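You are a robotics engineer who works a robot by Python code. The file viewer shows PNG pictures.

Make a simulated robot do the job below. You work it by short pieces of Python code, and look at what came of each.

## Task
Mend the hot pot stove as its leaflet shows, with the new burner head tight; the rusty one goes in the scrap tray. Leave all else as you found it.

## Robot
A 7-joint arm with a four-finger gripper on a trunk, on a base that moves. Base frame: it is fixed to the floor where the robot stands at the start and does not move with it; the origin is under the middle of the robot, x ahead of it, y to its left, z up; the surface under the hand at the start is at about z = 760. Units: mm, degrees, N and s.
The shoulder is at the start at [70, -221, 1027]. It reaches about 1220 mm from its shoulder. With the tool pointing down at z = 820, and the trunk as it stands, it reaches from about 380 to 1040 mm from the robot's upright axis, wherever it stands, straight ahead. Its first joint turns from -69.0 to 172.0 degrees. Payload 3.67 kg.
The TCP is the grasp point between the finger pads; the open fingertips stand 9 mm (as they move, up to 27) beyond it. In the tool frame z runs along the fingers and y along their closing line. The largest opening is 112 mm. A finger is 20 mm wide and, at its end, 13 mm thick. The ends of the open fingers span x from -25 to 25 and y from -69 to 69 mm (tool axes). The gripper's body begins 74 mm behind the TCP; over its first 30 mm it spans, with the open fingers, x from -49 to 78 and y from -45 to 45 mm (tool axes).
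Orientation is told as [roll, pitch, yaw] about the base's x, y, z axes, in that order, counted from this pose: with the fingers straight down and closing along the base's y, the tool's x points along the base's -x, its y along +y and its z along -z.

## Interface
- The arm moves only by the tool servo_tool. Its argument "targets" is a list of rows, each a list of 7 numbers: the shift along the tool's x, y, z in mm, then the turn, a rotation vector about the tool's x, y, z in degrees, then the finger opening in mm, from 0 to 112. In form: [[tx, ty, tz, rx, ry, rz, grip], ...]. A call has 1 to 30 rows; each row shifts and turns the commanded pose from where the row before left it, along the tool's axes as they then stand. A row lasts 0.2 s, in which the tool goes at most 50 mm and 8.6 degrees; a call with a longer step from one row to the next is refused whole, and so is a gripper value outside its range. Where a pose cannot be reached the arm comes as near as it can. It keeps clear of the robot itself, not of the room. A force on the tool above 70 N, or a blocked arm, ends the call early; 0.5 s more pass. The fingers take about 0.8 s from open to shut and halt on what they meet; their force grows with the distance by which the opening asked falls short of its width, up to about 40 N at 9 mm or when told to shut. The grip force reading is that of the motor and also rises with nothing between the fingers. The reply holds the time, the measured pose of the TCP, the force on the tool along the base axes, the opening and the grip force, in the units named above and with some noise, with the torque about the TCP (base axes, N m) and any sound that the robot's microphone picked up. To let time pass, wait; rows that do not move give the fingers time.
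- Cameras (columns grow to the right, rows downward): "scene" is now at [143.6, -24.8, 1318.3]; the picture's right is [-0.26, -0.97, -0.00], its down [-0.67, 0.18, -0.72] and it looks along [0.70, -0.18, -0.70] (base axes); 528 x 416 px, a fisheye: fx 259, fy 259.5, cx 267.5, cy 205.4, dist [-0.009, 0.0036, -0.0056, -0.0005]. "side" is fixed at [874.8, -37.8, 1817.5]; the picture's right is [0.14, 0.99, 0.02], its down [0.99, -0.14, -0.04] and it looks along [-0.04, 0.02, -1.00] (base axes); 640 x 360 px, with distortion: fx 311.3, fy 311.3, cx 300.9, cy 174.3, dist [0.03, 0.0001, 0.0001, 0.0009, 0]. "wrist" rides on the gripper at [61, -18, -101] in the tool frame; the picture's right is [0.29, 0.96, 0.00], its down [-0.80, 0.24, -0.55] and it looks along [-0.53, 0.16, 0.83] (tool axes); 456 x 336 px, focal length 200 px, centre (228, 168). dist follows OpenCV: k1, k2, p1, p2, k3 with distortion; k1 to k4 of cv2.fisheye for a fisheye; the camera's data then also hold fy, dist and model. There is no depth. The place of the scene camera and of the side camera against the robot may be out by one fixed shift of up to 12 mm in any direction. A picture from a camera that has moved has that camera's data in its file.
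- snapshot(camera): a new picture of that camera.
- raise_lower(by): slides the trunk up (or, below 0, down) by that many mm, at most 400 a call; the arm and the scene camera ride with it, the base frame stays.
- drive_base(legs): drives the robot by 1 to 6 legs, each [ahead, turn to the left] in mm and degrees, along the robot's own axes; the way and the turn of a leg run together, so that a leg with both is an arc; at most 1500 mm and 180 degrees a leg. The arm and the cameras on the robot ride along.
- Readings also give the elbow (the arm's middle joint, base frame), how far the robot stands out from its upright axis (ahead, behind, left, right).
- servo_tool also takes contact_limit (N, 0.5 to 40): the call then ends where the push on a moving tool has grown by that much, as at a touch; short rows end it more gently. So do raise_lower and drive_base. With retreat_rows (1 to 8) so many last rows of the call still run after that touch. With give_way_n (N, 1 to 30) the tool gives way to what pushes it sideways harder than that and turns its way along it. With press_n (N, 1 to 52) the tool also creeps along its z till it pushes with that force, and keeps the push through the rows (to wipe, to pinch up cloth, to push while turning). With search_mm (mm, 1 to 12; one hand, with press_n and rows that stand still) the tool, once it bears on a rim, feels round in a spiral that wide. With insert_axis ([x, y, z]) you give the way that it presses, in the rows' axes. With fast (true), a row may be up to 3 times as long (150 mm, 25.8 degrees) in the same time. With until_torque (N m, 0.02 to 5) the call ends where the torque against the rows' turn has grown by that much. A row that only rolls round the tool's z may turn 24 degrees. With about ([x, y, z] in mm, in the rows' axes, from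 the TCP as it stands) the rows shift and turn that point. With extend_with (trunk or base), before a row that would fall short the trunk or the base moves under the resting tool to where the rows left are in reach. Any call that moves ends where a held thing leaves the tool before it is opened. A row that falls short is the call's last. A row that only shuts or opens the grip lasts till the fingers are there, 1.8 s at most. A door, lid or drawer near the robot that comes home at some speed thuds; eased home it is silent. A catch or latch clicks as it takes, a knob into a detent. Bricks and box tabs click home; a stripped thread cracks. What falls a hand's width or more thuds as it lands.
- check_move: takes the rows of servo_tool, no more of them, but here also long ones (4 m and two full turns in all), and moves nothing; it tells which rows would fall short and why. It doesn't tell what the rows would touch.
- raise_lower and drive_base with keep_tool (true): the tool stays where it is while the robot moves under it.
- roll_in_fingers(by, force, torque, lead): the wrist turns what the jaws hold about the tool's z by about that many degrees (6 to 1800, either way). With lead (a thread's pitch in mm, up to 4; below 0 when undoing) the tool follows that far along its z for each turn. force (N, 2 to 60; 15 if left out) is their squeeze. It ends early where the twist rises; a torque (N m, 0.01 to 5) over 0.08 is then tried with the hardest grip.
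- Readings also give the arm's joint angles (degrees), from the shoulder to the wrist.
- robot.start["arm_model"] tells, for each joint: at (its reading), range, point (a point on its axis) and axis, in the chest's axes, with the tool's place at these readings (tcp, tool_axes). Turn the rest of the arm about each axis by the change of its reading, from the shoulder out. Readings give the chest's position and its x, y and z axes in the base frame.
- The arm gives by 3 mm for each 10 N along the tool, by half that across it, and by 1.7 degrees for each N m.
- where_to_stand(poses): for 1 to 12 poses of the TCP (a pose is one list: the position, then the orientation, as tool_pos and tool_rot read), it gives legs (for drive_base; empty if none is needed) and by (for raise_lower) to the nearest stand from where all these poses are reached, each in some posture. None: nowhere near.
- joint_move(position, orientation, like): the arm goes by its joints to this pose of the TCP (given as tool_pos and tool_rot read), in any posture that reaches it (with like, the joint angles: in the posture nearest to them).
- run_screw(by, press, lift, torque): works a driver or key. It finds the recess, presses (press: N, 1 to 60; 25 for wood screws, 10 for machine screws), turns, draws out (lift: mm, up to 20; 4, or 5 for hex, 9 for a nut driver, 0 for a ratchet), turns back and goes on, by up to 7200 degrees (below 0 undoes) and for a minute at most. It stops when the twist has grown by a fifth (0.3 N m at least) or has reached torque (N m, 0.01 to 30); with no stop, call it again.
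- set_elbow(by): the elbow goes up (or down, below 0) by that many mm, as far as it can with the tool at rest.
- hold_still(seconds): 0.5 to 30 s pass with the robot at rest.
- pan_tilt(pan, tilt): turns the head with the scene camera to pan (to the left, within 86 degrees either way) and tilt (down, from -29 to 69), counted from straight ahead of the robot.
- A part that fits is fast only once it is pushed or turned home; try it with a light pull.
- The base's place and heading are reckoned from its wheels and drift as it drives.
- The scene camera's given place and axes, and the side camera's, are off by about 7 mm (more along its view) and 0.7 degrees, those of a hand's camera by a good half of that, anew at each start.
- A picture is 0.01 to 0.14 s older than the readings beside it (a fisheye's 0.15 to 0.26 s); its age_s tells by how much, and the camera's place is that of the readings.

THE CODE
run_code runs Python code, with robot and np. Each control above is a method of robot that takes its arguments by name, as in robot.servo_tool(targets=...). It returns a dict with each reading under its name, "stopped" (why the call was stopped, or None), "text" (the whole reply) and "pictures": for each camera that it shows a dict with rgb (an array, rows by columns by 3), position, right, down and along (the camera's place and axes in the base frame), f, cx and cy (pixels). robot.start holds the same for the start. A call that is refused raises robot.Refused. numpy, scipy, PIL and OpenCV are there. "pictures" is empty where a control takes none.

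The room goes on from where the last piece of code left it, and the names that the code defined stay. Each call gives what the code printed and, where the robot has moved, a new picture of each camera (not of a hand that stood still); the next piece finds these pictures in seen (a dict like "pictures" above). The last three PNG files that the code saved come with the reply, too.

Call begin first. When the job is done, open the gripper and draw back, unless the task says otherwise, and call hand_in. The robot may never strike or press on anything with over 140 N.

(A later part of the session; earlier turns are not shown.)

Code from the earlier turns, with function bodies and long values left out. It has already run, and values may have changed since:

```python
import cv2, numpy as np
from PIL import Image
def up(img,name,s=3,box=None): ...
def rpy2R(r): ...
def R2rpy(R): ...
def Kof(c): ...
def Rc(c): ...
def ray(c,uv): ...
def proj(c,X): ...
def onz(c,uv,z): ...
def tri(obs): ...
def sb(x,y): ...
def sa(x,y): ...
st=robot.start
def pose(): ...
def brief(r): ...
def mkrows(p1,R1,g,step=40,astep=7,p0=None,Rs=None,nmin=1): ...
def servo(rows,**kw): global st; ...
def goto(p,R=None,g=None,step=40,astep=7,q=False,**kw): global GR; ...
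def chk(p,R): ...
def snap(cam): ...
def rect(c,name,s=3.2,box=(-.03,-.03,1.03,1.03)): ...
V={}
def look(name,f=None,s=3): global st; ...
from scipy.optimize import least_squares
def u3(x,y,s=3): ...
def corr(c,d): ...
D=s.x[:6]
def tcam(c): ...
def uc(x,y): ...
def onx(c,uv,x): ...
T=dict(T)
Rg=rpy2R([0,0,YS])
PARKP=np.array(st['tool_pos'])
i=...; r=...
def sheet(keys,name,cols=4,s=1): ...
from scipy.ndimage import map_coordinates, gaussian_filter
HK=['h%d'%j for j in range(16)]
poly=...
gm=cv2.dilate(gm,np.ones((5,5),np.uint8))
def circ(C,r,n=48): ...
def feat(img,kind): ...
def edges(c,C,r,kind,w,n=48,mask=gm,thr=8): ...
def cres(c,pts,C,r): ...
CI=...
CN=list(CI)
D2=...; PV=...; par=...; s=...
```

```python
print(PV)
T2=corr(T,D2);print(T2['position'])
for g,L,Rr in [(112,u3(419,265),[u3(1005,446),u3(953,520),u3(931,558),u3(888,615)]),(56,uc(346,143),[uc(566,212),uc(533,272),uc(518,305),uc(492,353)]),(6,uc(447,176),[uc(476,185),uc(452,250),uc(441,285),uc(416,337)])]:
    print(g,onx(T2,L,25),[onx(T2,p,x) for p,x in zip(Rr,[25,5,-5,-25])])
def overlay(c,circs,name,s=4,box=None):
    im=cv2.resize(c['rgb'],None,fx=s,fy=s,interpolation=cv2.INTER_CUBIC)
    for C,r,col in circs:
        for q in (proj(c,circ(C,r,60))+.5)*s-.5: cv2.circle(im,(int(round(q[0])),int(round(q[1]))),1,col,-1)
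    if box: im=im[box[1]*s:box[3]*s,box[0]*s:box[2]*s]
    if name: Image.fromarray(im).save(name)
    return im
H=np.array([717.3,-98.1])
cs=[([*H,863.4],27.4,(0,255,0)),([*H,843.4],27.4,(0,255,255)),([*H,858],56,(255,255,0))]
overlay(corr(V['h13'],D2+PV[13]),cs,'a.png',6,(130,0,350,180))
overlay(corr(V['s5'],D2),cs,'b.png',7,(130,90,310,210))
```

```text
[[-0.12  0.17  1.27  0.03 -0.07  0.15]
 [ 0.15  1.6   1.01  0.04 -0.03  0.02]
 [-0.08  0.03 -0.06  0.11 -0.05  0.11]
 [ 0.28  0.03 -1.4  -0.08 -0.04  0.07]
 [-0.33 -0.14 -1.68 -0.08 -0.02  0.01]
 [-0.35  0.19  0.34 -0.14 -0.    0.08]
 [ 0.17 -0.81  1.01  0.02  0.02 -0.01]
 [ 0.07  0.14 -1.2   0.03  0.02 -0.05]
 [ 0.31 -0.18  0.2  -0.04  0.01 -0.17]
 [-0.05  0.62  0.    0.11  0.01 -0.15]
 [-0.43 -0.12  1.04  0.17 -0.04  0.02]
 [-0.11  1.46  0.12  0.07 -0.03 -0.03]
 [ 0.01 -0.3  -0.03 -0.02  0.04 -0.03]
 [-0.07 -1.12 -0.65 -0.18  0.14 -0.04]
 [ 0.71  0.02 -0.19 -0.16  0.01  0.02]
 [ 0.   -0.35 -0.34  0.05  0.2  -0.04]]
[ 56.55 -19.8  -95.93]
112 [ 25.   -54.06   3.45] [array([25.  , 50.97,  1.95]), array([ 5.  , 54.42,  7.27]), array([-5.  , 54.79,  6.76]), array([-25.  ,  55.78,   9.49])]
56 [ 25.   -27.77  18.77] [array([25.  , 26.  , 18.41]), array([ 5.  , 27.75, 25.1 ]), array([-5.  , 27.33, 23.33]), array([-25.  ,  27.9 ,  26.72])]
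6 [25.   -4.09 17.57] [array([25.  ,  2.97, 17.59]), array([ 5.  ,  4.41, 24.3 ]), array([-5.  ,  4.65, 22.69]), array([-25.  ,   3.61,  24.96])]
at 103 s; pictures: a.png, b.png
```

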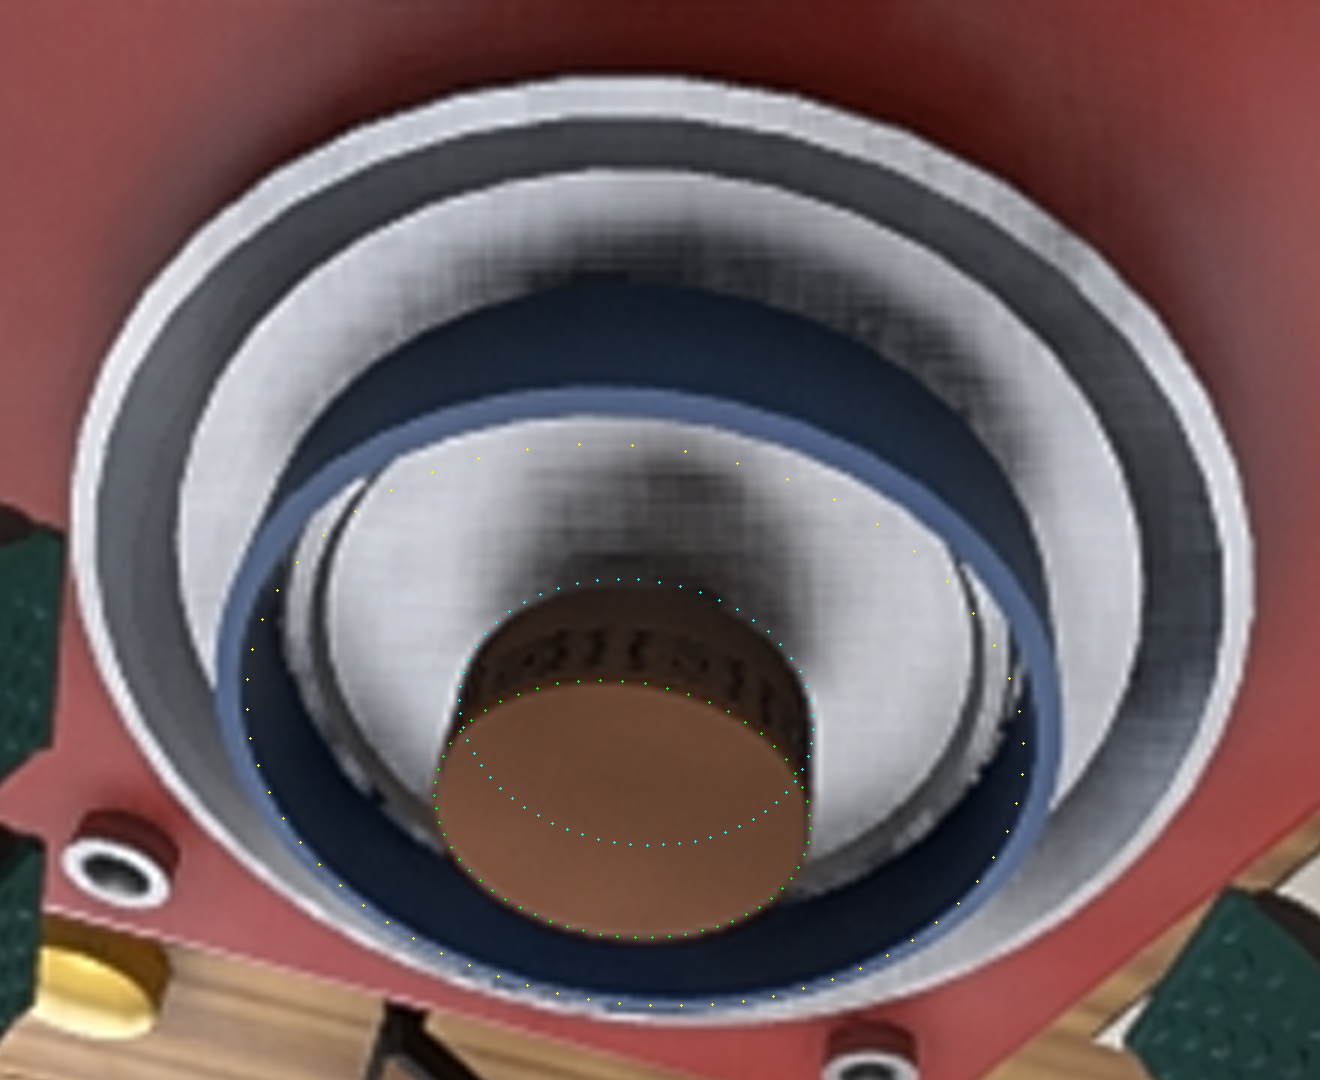

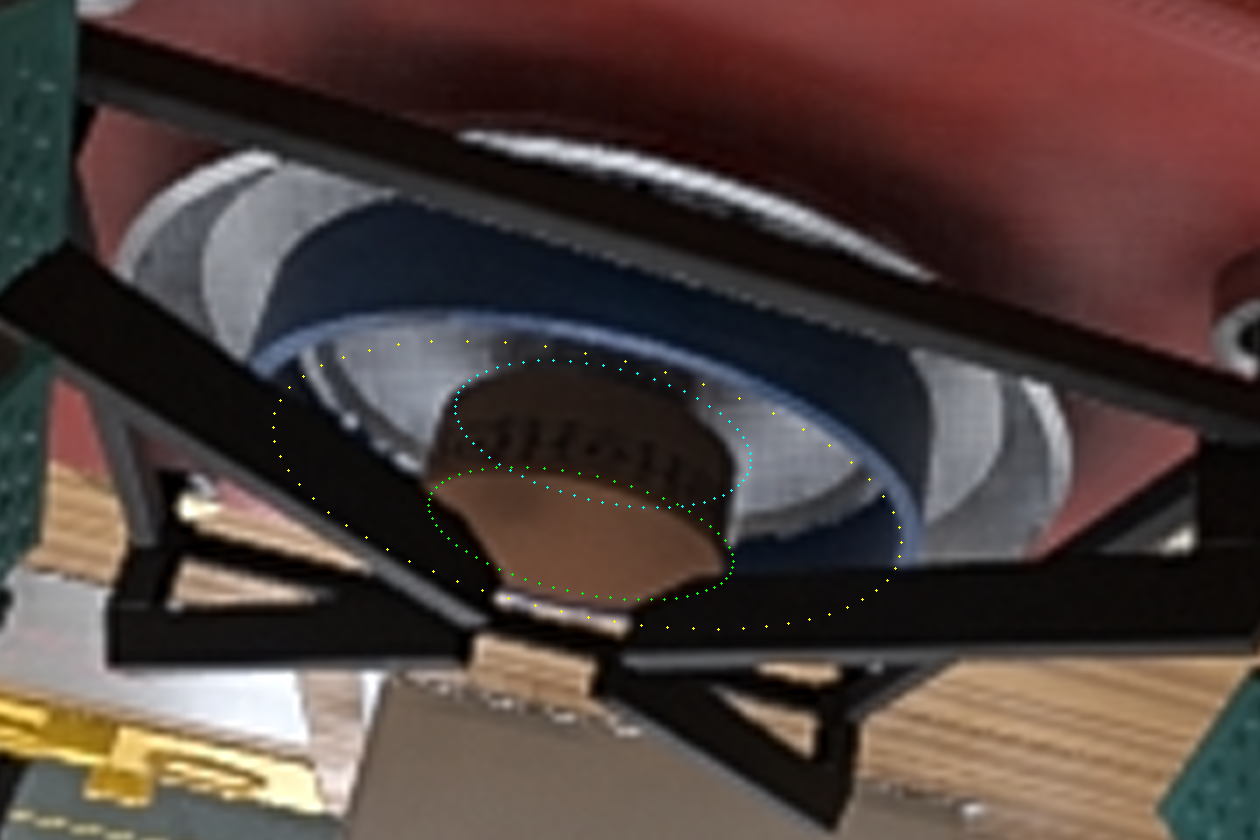

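```python
Rh=rpy2R([0,0,-10])
def fine(p,R,n=3,tol=0.4,**kw):
    global st
    for i in range(n):
        ps=[];rs=[]
        for j in range(2):
            st=robot.hold_still(seconds=0.5);ps.append(st['tool_pos']);rs.append(st['tool_rot'])
        st['tool_pos']=list(np.mean(ps,0));st['tool_rot']=list(np.mean(rs,0))
        e=np.linalg.norm(np.array(p)-st['tool_pos'])
        if e<tol: break
        goto(p,R,q=True,**kw)
    brief(st)
goto([*H,900],Rh,g=0);servo([[0,0,0,0,0,0,0]])
r=servo([[0,0,1,0,0,0,0]]*20,contact_limit=3);brief(r)
st=robot.hold_still(seconds=1);brief(st)
goto([*H,905],Rh,q=True);GR=66;servo([[0,0,0,0,0,0,66]]*2)
fine([*H,900],Rh)
goto([*H,875],Rh,step=3,contact_limit=4)
fine([*H,875],Rh,contact_limit=4)
look('o1','a.png')
```

```text
{'t': 104.4, 'tool_pos': [716.2, -96.8, 900.2], 'tool_rot': [-0.2, -0.3, -9.9], 'contact_force': [-0.3, -0.5, 0.3], 'torque': [0.02, 0.01, -0.01], 'opening': 0.0, 'grasp_force': 32.6, 'joint angles': [124.7, 32.5, 55.8, 105.4, -64.8, -70.9, 69.7], 'stopped': None}
{'t': 106.6, 'tool_pos': [716.1, -98.4, 894.5], 'tool_rot': [-0.1, -0.3, -9.9], 'contact_force': [-0.6, -0.5, 1.1], 'torque': [0.03, -0.01, -0.03], 'opening': 0.0, 'grasp_force': 32.8, 'joint angles': [124.5, 32.5, 55.5, 105.5, -65.0, -70.4, 69.7], 'stopped': "stopped in row 8: the force on the tool changed by as much as was asked; the commanded pose now lies on the row's line, as far along as the tool got"}
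{'t': 107.6, 'tool_pos': [716.1, -98.4, 894.5], 'tool_rot': [-0.1, -0.3, -9.9], 'contact_force': [0.0, 1.0, 0.9], 'torque': [-0.01, 0.04, -0.02], 'opening': 0.0, 'grasp_force': 32.2, 'joint angles': [124.5, 32.5, 55.5, 105.5, -65.0, -70.4, 69.7], 'stopped': None}
{'t': 113.9, 'tool_pos': [718.2, -97.9, 900.7], 'tool_rot': [0.0, -0.1, -10.0], 'contact_force': [0.5, -0.4, -0.3], 'torque': [-0.03, 0.02, 0.0], 'opening': 65.9, 'grasp_force': 0.1, 'joint angles': [125.3, 32.3, 55.1, 105.2, -64.0, -70.4, 69.1], 'stopped': None}
{'t': 116.0, 'tool_pos': [717.5, -97.6, 872.9], 'tool_rot': [0.0, -0.1, -10.0], 'contact_force': [0.3, -0.6, 1.1], 'torque': [-0.01, 0.01, 0.02], 'opening': 65.9, 'grasp_force': 0.1, 'joint angles': [123.8, 32.1, 54.1, 105.8, -65.6, -68.4, 70.0], 'stopped': None}
{'t': 120.4, 'tool_pos': [np.float64(717.3), np.float64(-97.9), np.float64(875.2)], 'tool_rot': [np.float64(0.0), np.float64(-0.1), np.float64(-10.0)], 'contact_force': [0.1, -0.7, -0.3], 'torque': [0.01, -0.02, -0.02], 'opening': 65.9, 'grasp_force': 0.2, 'joint angles': [123.4, 32.3, 54.7, 105.7, -66.0, -68.9, 70.1], 'stopped': None}
at 121 s; pictures: scene, wrist, side, a.png
```

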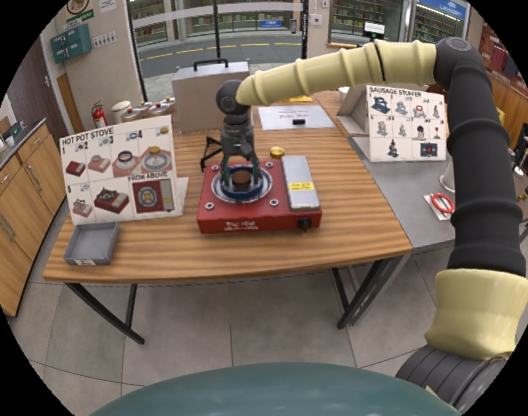

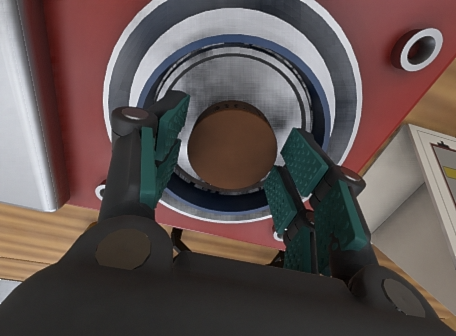

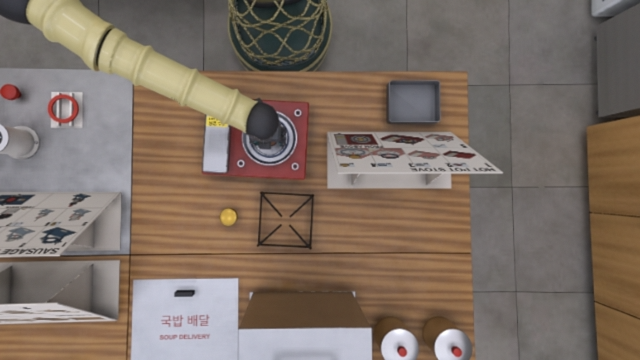

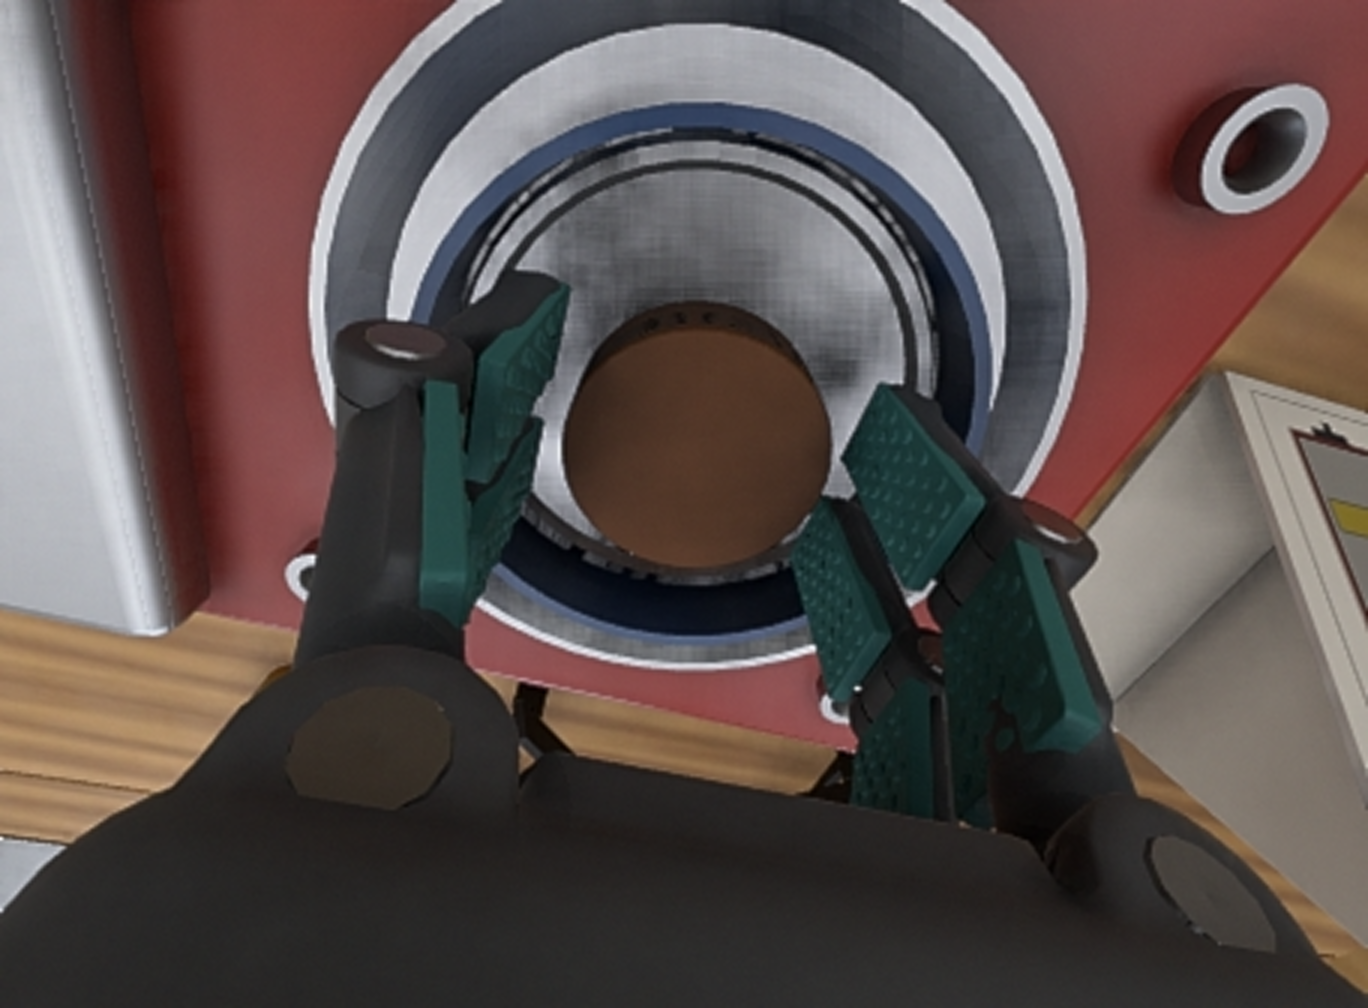

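```python
goto([*H,902],Rh,step=8,q=True);GR=0;servo([[0,0,0,0,0,0,0]]*2)
for i in range(3):
    r=servo([[0,0,1,0,0,0,0]]*20,contact_limit=6);brief(r)
    st=robot.hold_still(seconds=1);brief(st)
    if st['contact_force'][2]>2.5: break
look('o2','a.png')
goto([*H,905],Rh,q=True);GR=66;servo([[0,0,0,0,0,0,66]]*2)
```

```text
{'t': 126.2, 'tool_pos': [717.5, -99.8, 894.7], 'tool_rot': [-0.3, 0.4, -10.1], 'contact_force': [-0.6, 0.0, 2.0], 'torque': [-0.06, -0.01, -0.02], 'opening': 0.3, 'grasp_force': 25.7, 'joint angles': [124.7, 32.2, 55.0, 105.0, -64.1, -70.6, 69.1], 'stopped': "stopped in row 12: the force on the tool changed by as much as was asked; the commanded pose now lies on the row's line, as far along as the tool got"}
{'t': 127.2, 'tool_pos': [717.4, -99.8, 894.7], 'tool_rot': [-0.3, 0.4, -10.1], 'contact_force': [0.4, -0.8, 0.3], 'torque': [-0.02, -0.03, -0.04], 'opening': 0.3, 'grasp_force': 25.5, 'joint angles': [124.7, 32.2, 55.0, 105.0, -64.0, -70.6, 69.1], 'stopped': None}
{'t': 128.5, 'tool_pos': [717.7, -99.8, 894.7], 'tool_rot': [-0.3, 0.4, -10.1], 'contact_force': [-0.1, -0.5, 0.6], 'torque': [-0.02, 0.0, 0.0], 'opening': 0.3, 'grasp_force': 25.2, 'joint angles': [124.8, 32.1, 54.9, 104.9, -64.0, -70.5, 69.0], 'stopped': "stopped in row 4: the force on the tool changed by as much as was asked; the commanded pose now lies on the row's line, as far along as the tool got"}
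{'t': 129.5, 'tool_pos': [718.0, -99.3, 894.7], 'tool_rot': [-0.3, 0.4, -10.1], 'contact_force': [0.6, -0.9, 1.4], 'torque': [0.0, -0.03, 0.02], 'opening': 0.3, 'grasp_force': 25.6, 'joint angles': [124.7, 32.1, 54.9, 104.9, -63.9, -70.5, 69.0], 'stopped': None}
{'t': 130.8, 'tool_pos': [719.2, -98.7, 893.4], 'tool_rot': [-0.3, 0.4, -10.1], 'contact_force': [0.3, 0.2, 0.9], 'torque': [-0.01, -0.01, 0.02], 'opening': 0.3, 'grasp_force': 26.0, 'joint angles': [124.8, 32.0, 54.8, 104.9, -63.8, -70.4, 68.9], 'stopped': "stopped in row 4: the force on the tool changed by as much as was asked; the commanded pose now lies on the row's line, as far along as the tool got"}
{'t': 131.8, 'tool_pos': [719.2, -98.7, 893.4], 'tool_rot': [-0.3, 0.4, -10.1], 'contact_force': [-0.2, 0.5, 0.3], 'torque': [0.03, 0.0, -0.01], 'opening': 0.3, 'grasp_force': 25.9, 'joint angles': [124.8, 32.0, 54.8, 104.9, -63.8, -70.4, 68.9], 'stopped': None}
at 134 s; pictures: scene, wrist, side, a.png
```

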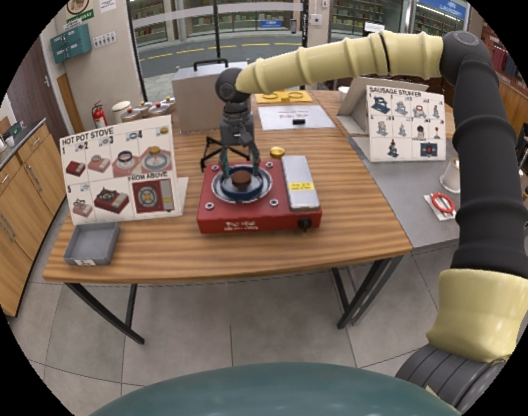

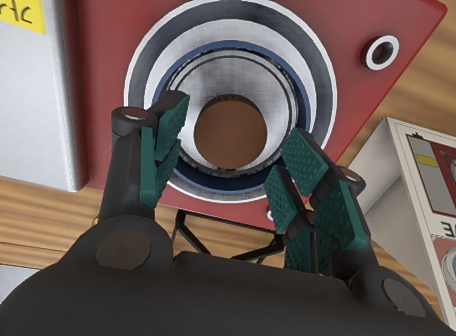

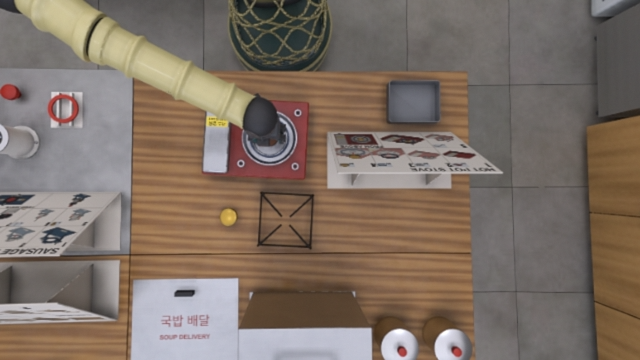

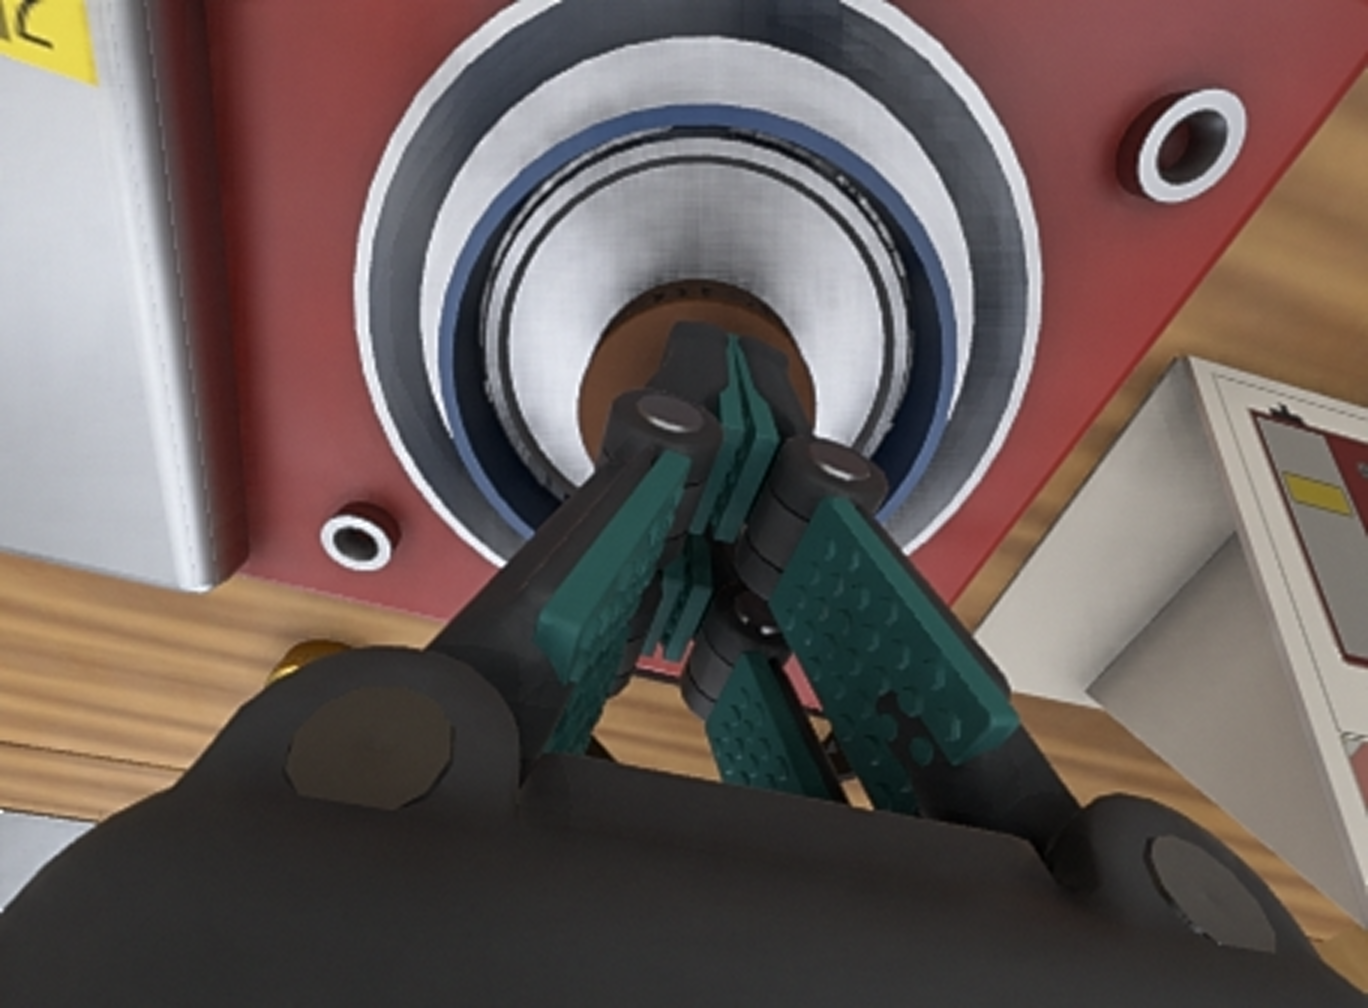

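```python
fine([*H,900],Rh)
goto([*H,875],Rh,step=3,contact_limit=5,q=True)
fine([*H,875],Rh,contact_limit=5)
servo([[0,0,0,0,0,0,58],[0,0,0,0,0,0,40],[0,0,0,0,0,0,40]]);GR=40
look('o3','a.png');brief(st)
r=servo([[0,0,0,0,0,-2,40]]*10,until_torque=1.2);print(r['text'])
look('o4','b.png');brief(st)
```

```text
{'t': 138.6, 'tool_pos': [716.6, -98.8, 901.3], 'tool_rot': [0.3, 0.5, -10.1], 'contact_force': [-0.6, -1.4, 0.1], 'torque': [0.02, -0.01, -0.01], 'opening': 66.1, 'grasp_force': 0.1, 'joint angles': [125.6, 32.3, 54.7, 105.1, -63.1, -70.1, 68.6], 'stopped': None}
{'t': 145.7, 'tool_pos': [717.2, -96.1, 875.2], 'tool_rot': [-0.2, -0.1, -10.0], 'contact_force': [0.0, 0.2, 0.6], 'torque': [0.02, 0.01, 0.01], 'opening': 66.1, 'grasp_force': 0.1, 'joint angles': [124.3, 31.5, 53.5, 105.7, -64.9, -68.2, 69.7], 'stopped': None}
{'t': 147.4, 'tool_pos': [717.0, -98.0, 875.2], 'tool_rot': [-0.2, -0.2, -10.0], 'contact_force': [-2.1, -2.1, 1.4], 'torque': [-0.05, 0.02, -0.01], 'opening': 54.0, 'grasp_force': 39.7, 'joint angles': [124.5, 31.6, 53.3, 105.9, -65.1, -68.1, 69.9], 'stopped': None}
t: 149.7
tool_pos: [717.0, -98.2, 875.3]
tool_rot: [-0.2, -0.2, 9.9]
contact_force: [-1.1, 1.7, -0.1]
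torque: [-0.04, -0.02, -0.11]
opening: 54.0
grasp_force: 40.3
joint angles: [122.5, 32.9, 56.2, 106.0, -67.1, -70.0, 51.0]
elbow: [463.2, -479.6, 1250.3]
joints allow a turn about the tool's z of: [180.0, -220.0]
trunk travel left (down, up): [-470.0, 370.0]
robot x, y, heading: [1.0, -0.9, 0.0]
stands out: [776.0, 280.0, 300.0, 572.0]
chest position: [0.1, -1.0, 1021.6]
chest axes: [[1.0, 0.0, -0.0003], [0.0, 1.0, 0.0003], [0.0003, -0.0003, 1.0]]
head pan, tilt: [-14.8, 44.0]
{'t': 150.2, 'tool_pos': [717.0, -98.2, 875.3], 'tool_rot': [-0.2, -0.2, 9.9], 'contact_force': [-1.5, 1.9, -0.3], 'torque': [-0.02, 0.0, -0.13], 'opening': 54.0, 'grasp_force': 40.5, 'joint angles': [122.5, 32.9, 56.2, 106.0, -67.1, -70.0, 51.0], 'stopped': None}
at 150 s; pictures: scene, wrist, side, a.png, b.png
```

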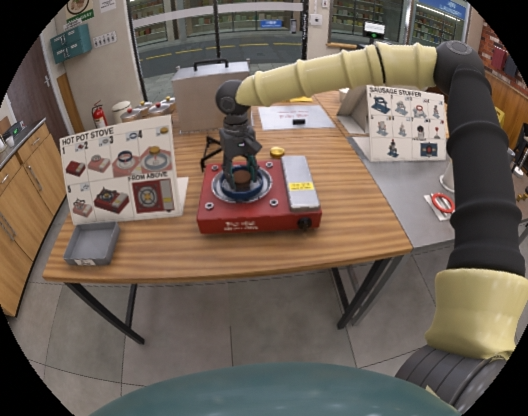

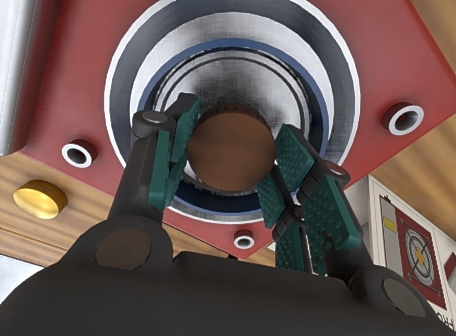

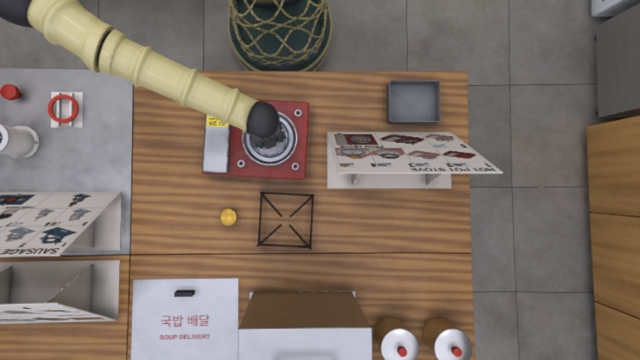

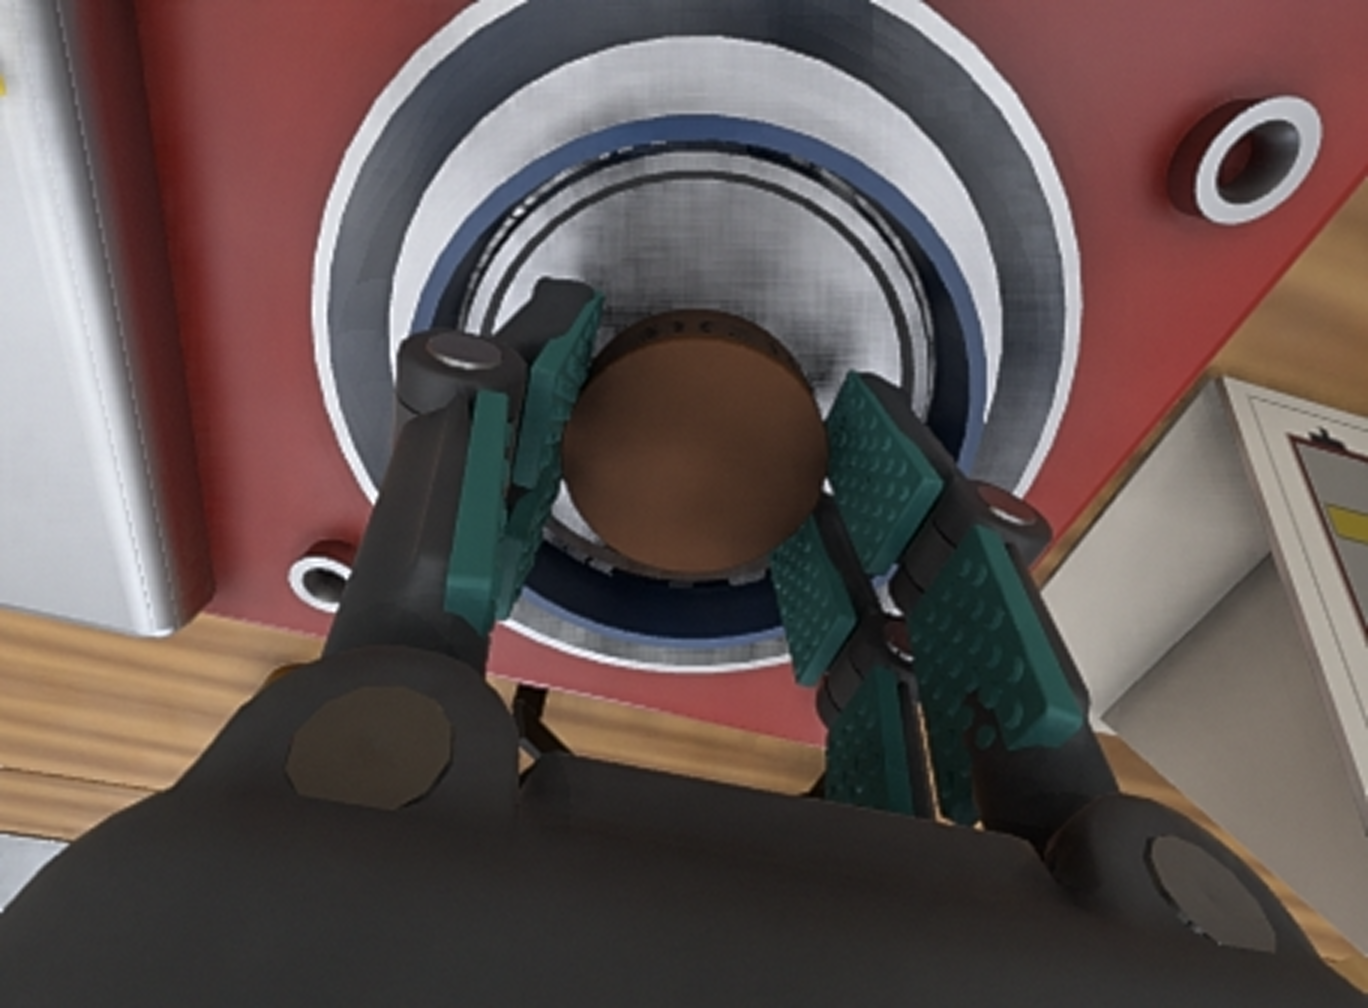

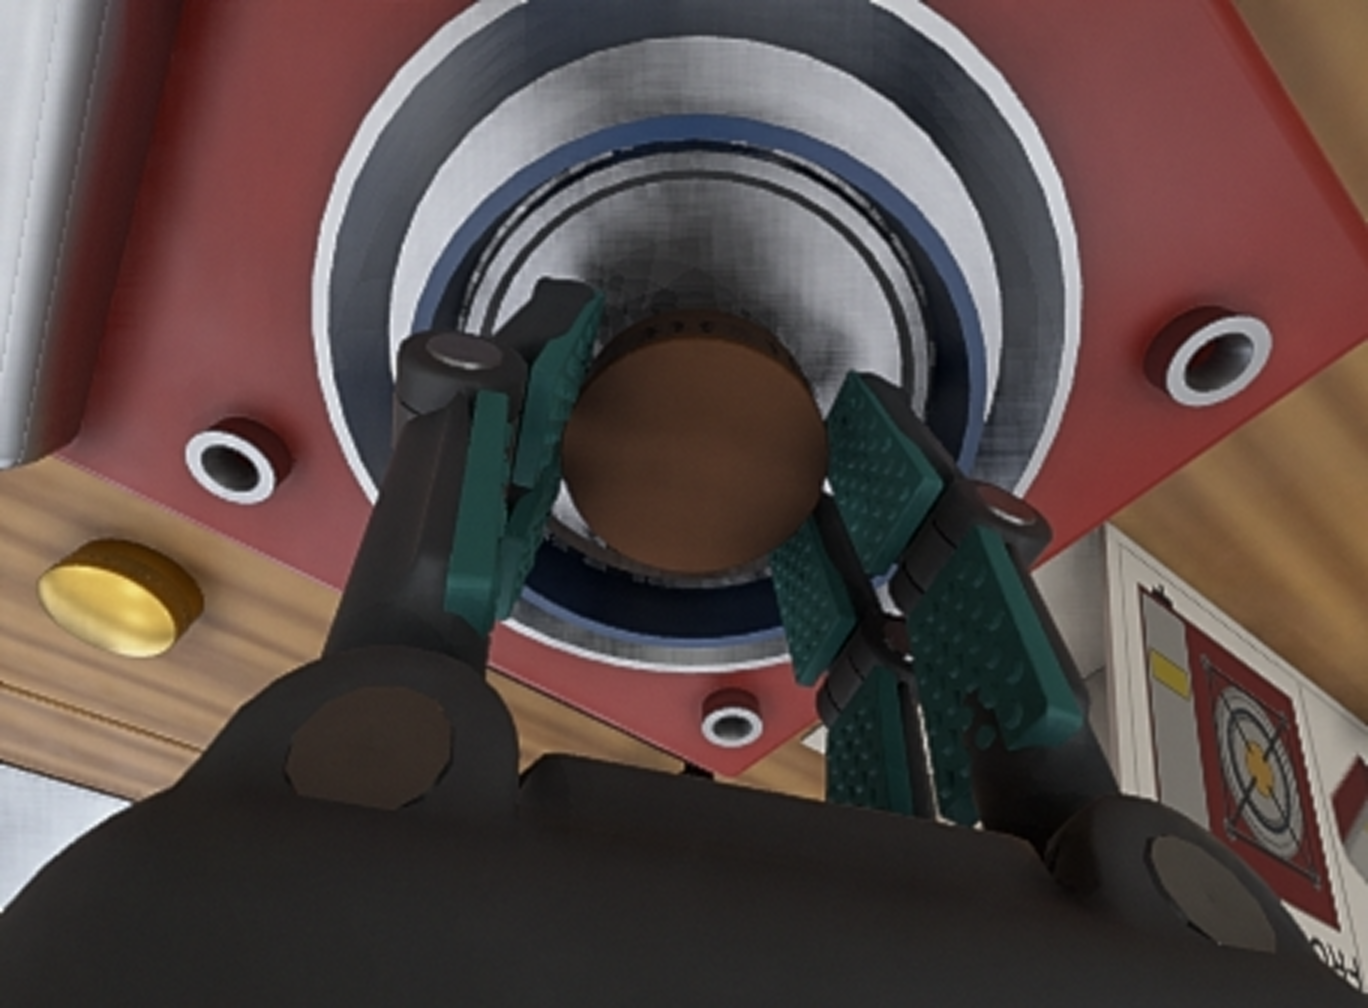

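```python
st=robot.roll_in_fingers(by=-360,force=30,lead=-1.5);print(st['text'])
look('o5','a.png');brief(st)
```

```text
t: 171.8
tool_pos: [716.3, -99.2, 876.9]
tool_rot: [-0.4, 0.1, -169.5]
contact_force: [0.3, -1.0, -0.8]
mean force: [-0.05, 0.06, 0.26]
torque: [-0.03, -0.02, 0.03]
opening: 68.0
grasp_force: 0.0
joint angles: [123.1, 32.8, 55.5, 105.8, -65.9, -69.4, -130.4]
elbow: [462.4, -478.8, 1252.1]
trunk travel left (down, up): [-470.0, 370.0]
robot x, y, heading: [1.0, -0.9, 0.0]
stands out: [799.0, 280.0, 300.0, 572.0]
chest position: [0.0, -1.1, 1021.6]
chest axes: [[1.0, 0.0, -0.0002], [0.0, 1.0, 0.0004], [0.0002, -0.0004, 1.0]]
head pan, tilt: [-14.8, 44.0]
fingers rolled: -360.0
strokes: 3
{'t': 172.3, 'tool_pos': [716.3, -99.2, 876.9], 'tool_rot': [-0.4, 0.1, -169.5], 'contact_force': [-0.4, -0.7, -0.4], 'torque': [0.0, 0.01, 0.01], 'opening': 68.0, 'grasp_force': 0.1, 'joint angles': [123.1, 32.8, 55.5, 105.8, -65.9, -69.4, -130.4], 'stopped': None}
at 172 s; pictures: scene, wrist, side, a.png
```

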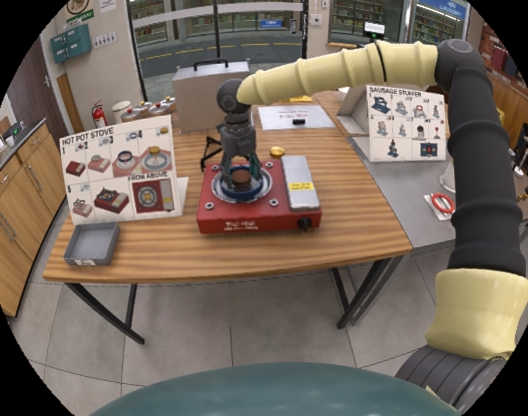

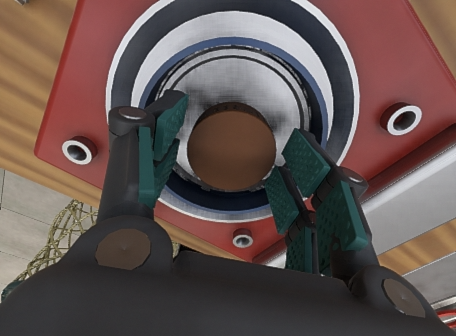

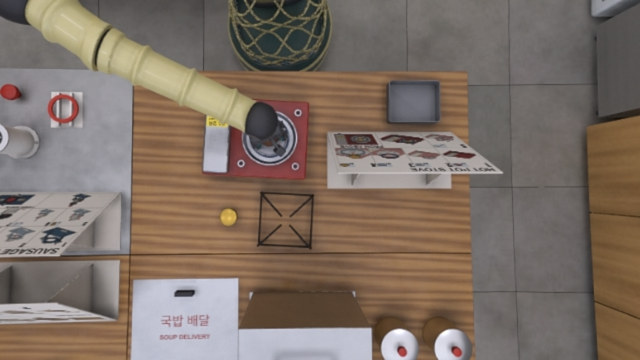

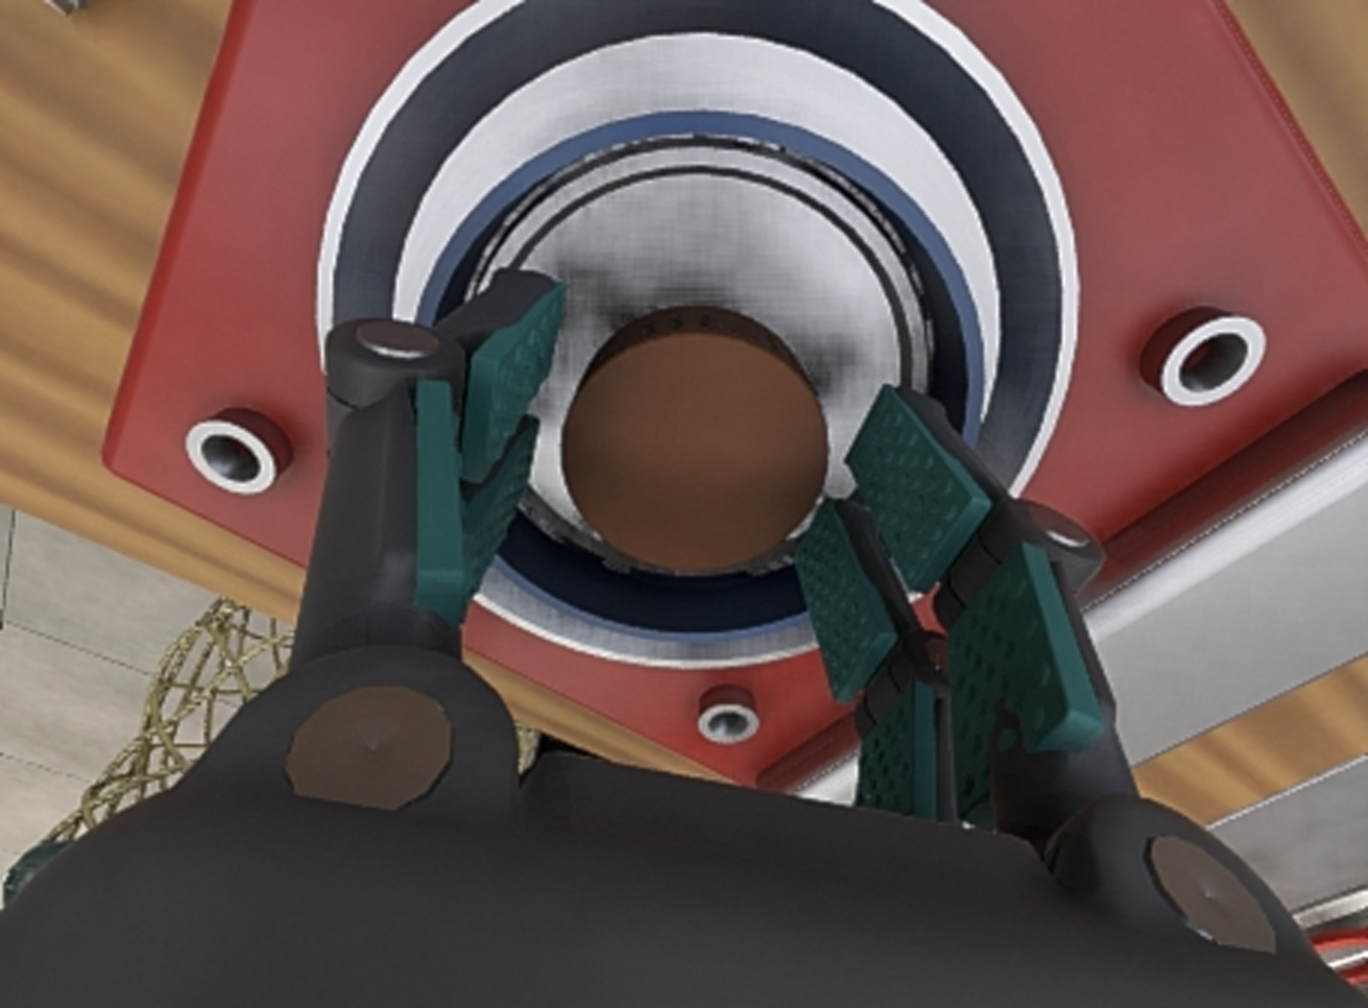

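```python
GR=66
servo([[0,0,0,0,0,20,66]]*9);brief(st)
st=robot.roll_in_fingers(by=-1440,force=30,lead=-1.5);print(st['text'])
look('o6','a.png');brief(st)
```

```text
{'t': 174.8, 'tool_pos': [716.4, -98.0, 877.9], 'tool_rot': [0.2, 0.0, 10.3], 'contact_force': [-0.1, 0.7, 0.3], 'torque': [-0.02, -0.02, 0.03], 'opening': 65.4, 'grasp_force': 0.0, 'joint angles': [141.3, 13.1, 26.3, 105.7, -35.6, -47.9, 29.3], 'stopped': None}
t: 235.1
tool_pos: [717.1, -98.8, 883.4]
tool_rot: [0.5, 0.1, -149.0]
contact_force: [-0.2, -0.1, 0.1]
mean force: [-0.03, -0.31, 0.18]
torque: [0.0, -0.03, -0.01]
opening: 68.0
grasp_force: 0.0
joint angles: [132.0, 26.4, 43.5, 105.9, -56.8, -61.0, -155.9]
elbow: [440.8, -427.3, 1321.4]
trunk travel left (down, up): [-469.0, 371.0]
robot x, y, heading: [1.0, -0.9, 0.0]
stands out: [781.0, 280.0, 300.0, 523.0]
chest position: [0.2, 0.1, 1021.3]
chest axes: [[1.0, 0.0, -0.0002], [0.0, 1.0, 0.0003], [0.0002, -0.0003, 1.0]]
head pan, tilt: [-14.8, 44.0]
fingers rolled: -920.0
strokes: 6
{'t': 235.6, 'tool_pos': [717.1, -98.8, 883.4], 'tool_rot': [0.5, 0.1, -149.0], 'contact_force': [0.8, -0.8, -1.1], 'torque': [0.01, 0.0, -0.04], 'opening': 68.0, 'grasp_force': 0.1, 'joint angles': [132.0, 26.4, 43.5, 105.9, -56.8, -61.0, -155.9], 'stopped': None}
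at 236 s; pictures: scene, wrist, side, a.png
```

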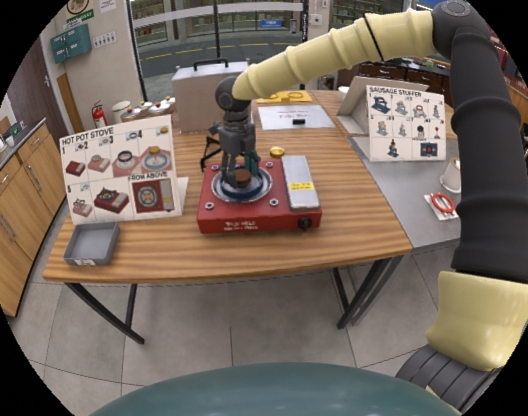

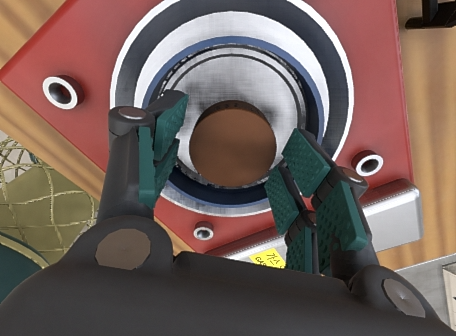

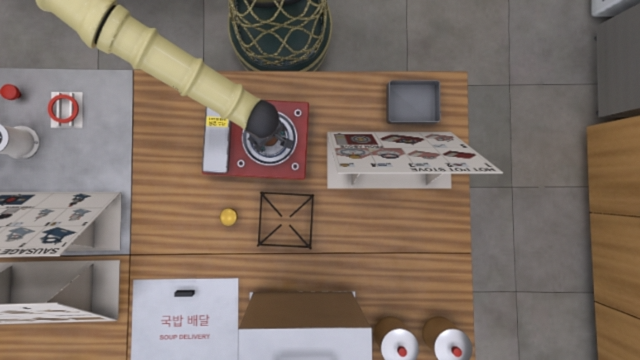

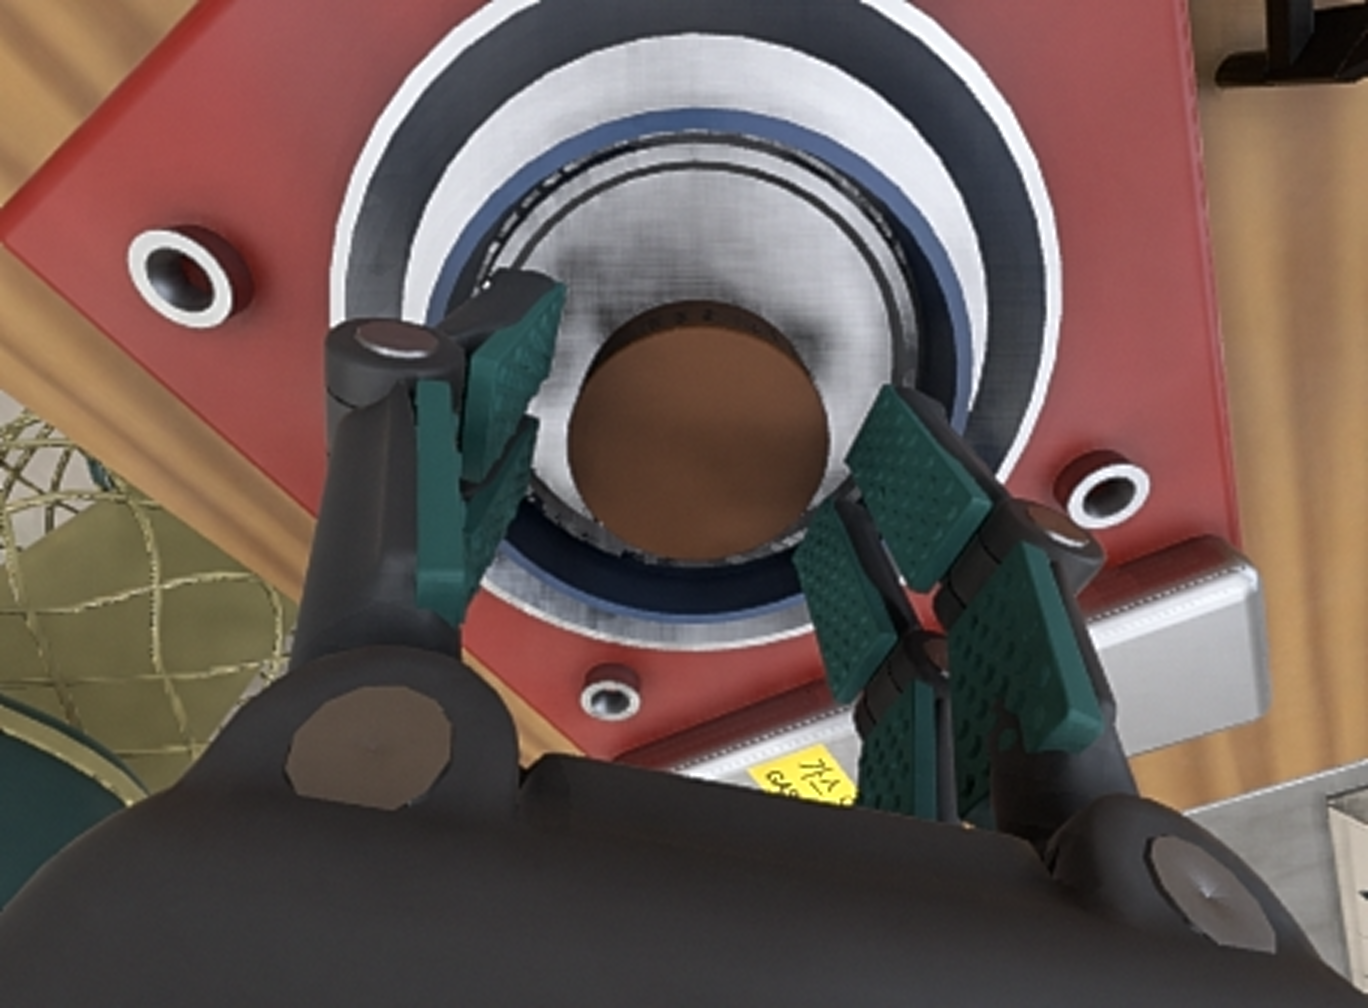

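```python
def fitc(c,C,r,kind,ws=(8,4,2),mask=None,freer=False,n=64,thr=5):
    C=np.array(C,float)
    for w in ws:
        e=edges(c,C,r,kind,w,n,mask,thr)
        s=least_squares(lambda x:cres(c,e,x,r)/.3,C,loss='cauchy');C=s.x
    return C,len(e),round(float(np.median(abs(s.fun))*.3),2)
def rel(k,z0=865,kind='brown'):
    c=corr(V[k],D2)
    a=fitc(c,[*H,z0],27.42,kind,thr=3);b=fitc(c,[*H,844.1],84.84,'white',mask=gm)
    print(k,a,b,'head-pan',a[0]-b[0],'in tool',c['tR'].T@(a[0]-c['tp']))
for k,z in [('o1',863),('o3',863),('o4',863),('o5',865),('o6',869)]: rel(k,z)
servo([[0,0,0,0,0,20,66]]*11);brief(st)
Rh=rpy2R([0,0,-10])
fine([717.0,-98.2,880.5],Rh,contact_limit=5)
servo([[0,0,0,0,0,0,58],[0,0,0,0,0,0,40],[0,0,0,0,0,0,40]]);GR=40
look('o7');brief(st);rel('o7',869)
r=servo([[0,0,-0.7,0,0,0,40]]*8,contact_limit=5);brief(r)
look('o8','a.png');brief(st);rel('o8',869)
```

```text
o1 (array([717.2 , -97.71, 863.44]), 64, 0.25) (array([717.5 , -97.44, 842.95]), 31, 0.12) head-pan [-0.29 -0.27 20.49] in tool [ 0.15  0.17 11.76]
o3 (array([717.16, -98.34, 863.96]), 64, 0.2) (array([717.68, -98.21, 843.44]), 31, 0.16) head-pan [-0.52 -0.12 20.51] in tool [-0.18 -0.26 11.25]
o4 (array([717.59, -97.91, 864.5 ]), 64, 0.22) (array([718.  , -97.65, 843.73]), 29, 0.15) head-pan [-0.41 -0.26 20.77] in tool [-0.6   0.22 10.8 ]
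o5 (array([717.08, -97.62, 865.42]), 64, 0.33) (array([716.65, -97.98, 842.87]), 30, 0.14) head-pan [ 0.43  0.37 22.55] in tool [ 1.03 -1.34 11.49]
o6 (array([717.35, -98.2 , 869.54]), 64, 0.24) (array([717.15, -98.53, 843.78]), 32, 0.12) head-pan [ 0.2   0.33 25.75] in tool [ 0.5  -0.51 13.86]
{'t': 238.3, 'tool_pos': [717.6, -98.6, 884.2], 'tool_rot': [-0.3, -0.3, -9.3], 'contact_force': [-0.2, -0.6, 0.1], 'torque': [0.02, -0.01, -0.04], 'opening': 66.0, 'grasp_force': 0.1, 'joint angles': [148.5, -10.7, 5.2, 105.7, 8.9, -42.0, 12.8], 'stopped': None}
{'t': 243.3, 'tool_pos': [716.5, -97.5, 880.4], 'tool_rot': [0.1, -0.3, -10.2], 'contact_force': [0.3, 0.7, -0.3], 'torque': [-0.02, 0.0, -0.02], 'opening': 66.0, 'grasp_force': 0.0, 'joint angles': [148.2, -10.7, 5.2, 105.7, 9.4, -41.7, 13.3], 'stopped': None}
{'t': 245.0, 'tool_pos': [716.6, -97.9, 880.3], 'tool_rot': [0.0, -0.2, -10.2], 'contact_force': [0.2, -0.5, 1.2], 'torque': [0.0, -0.01, 0.0], 'opening': 54.7, 'grasp_force': 39.8, 'joint angles': [148.2, -10.7, 5.1, 105.6, 9.4, -41.7, 13.3], 'stopped': None}
o7 (array([716.97, -97.82, 869.75]), 64, 0.22) (array([717.36, -97.96, 843.59]), 30, 0.11) head-pan [-0.39  0.14 26.16] in tool [-0.32  0.14 10.55]
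{'t': 247.0, 'tool_pos': [715.8, -98.1, 884.5], 'tool_rot': [0.0, -0.2, -10.2], 'contact_force': [-1.8, 0.1, -1.8], 'torque': [0.01, -0.01, 0.01], 'opening': 54.7, 'grasp_force': 40.1, 'joint angles': [148.6, -10.6, 5.1, 105.7, 9.3, -42.0, 13.3], 'stopped': None}
{'t': 247.5, 'tool_pos': [715.8, -98.2, 884.5], 'tool_rot': [0.0, -0.2, -10.2], 'contact_force': [0.4, 0.9, -2.1], 'torque': [0.04, -0.02, 0.0], 'opening': 54.7, 'grasp_force': 39.9, 'joint angles': [148.6, -10.6, 5.1, 105.7, 9.3, -42.0, 13.3], 'stopped': None}
o8 (array([716.73, -98.81, 873.94]), 64, 0.23) (array([718.  , -97.69, 843.69]), 31, 0.1) head-pan [-1.28 -1.12 30.25] in tool [-0.98 -0.44 10.57]
at 247 s; pictures: scene, wrist, side, a.png
```

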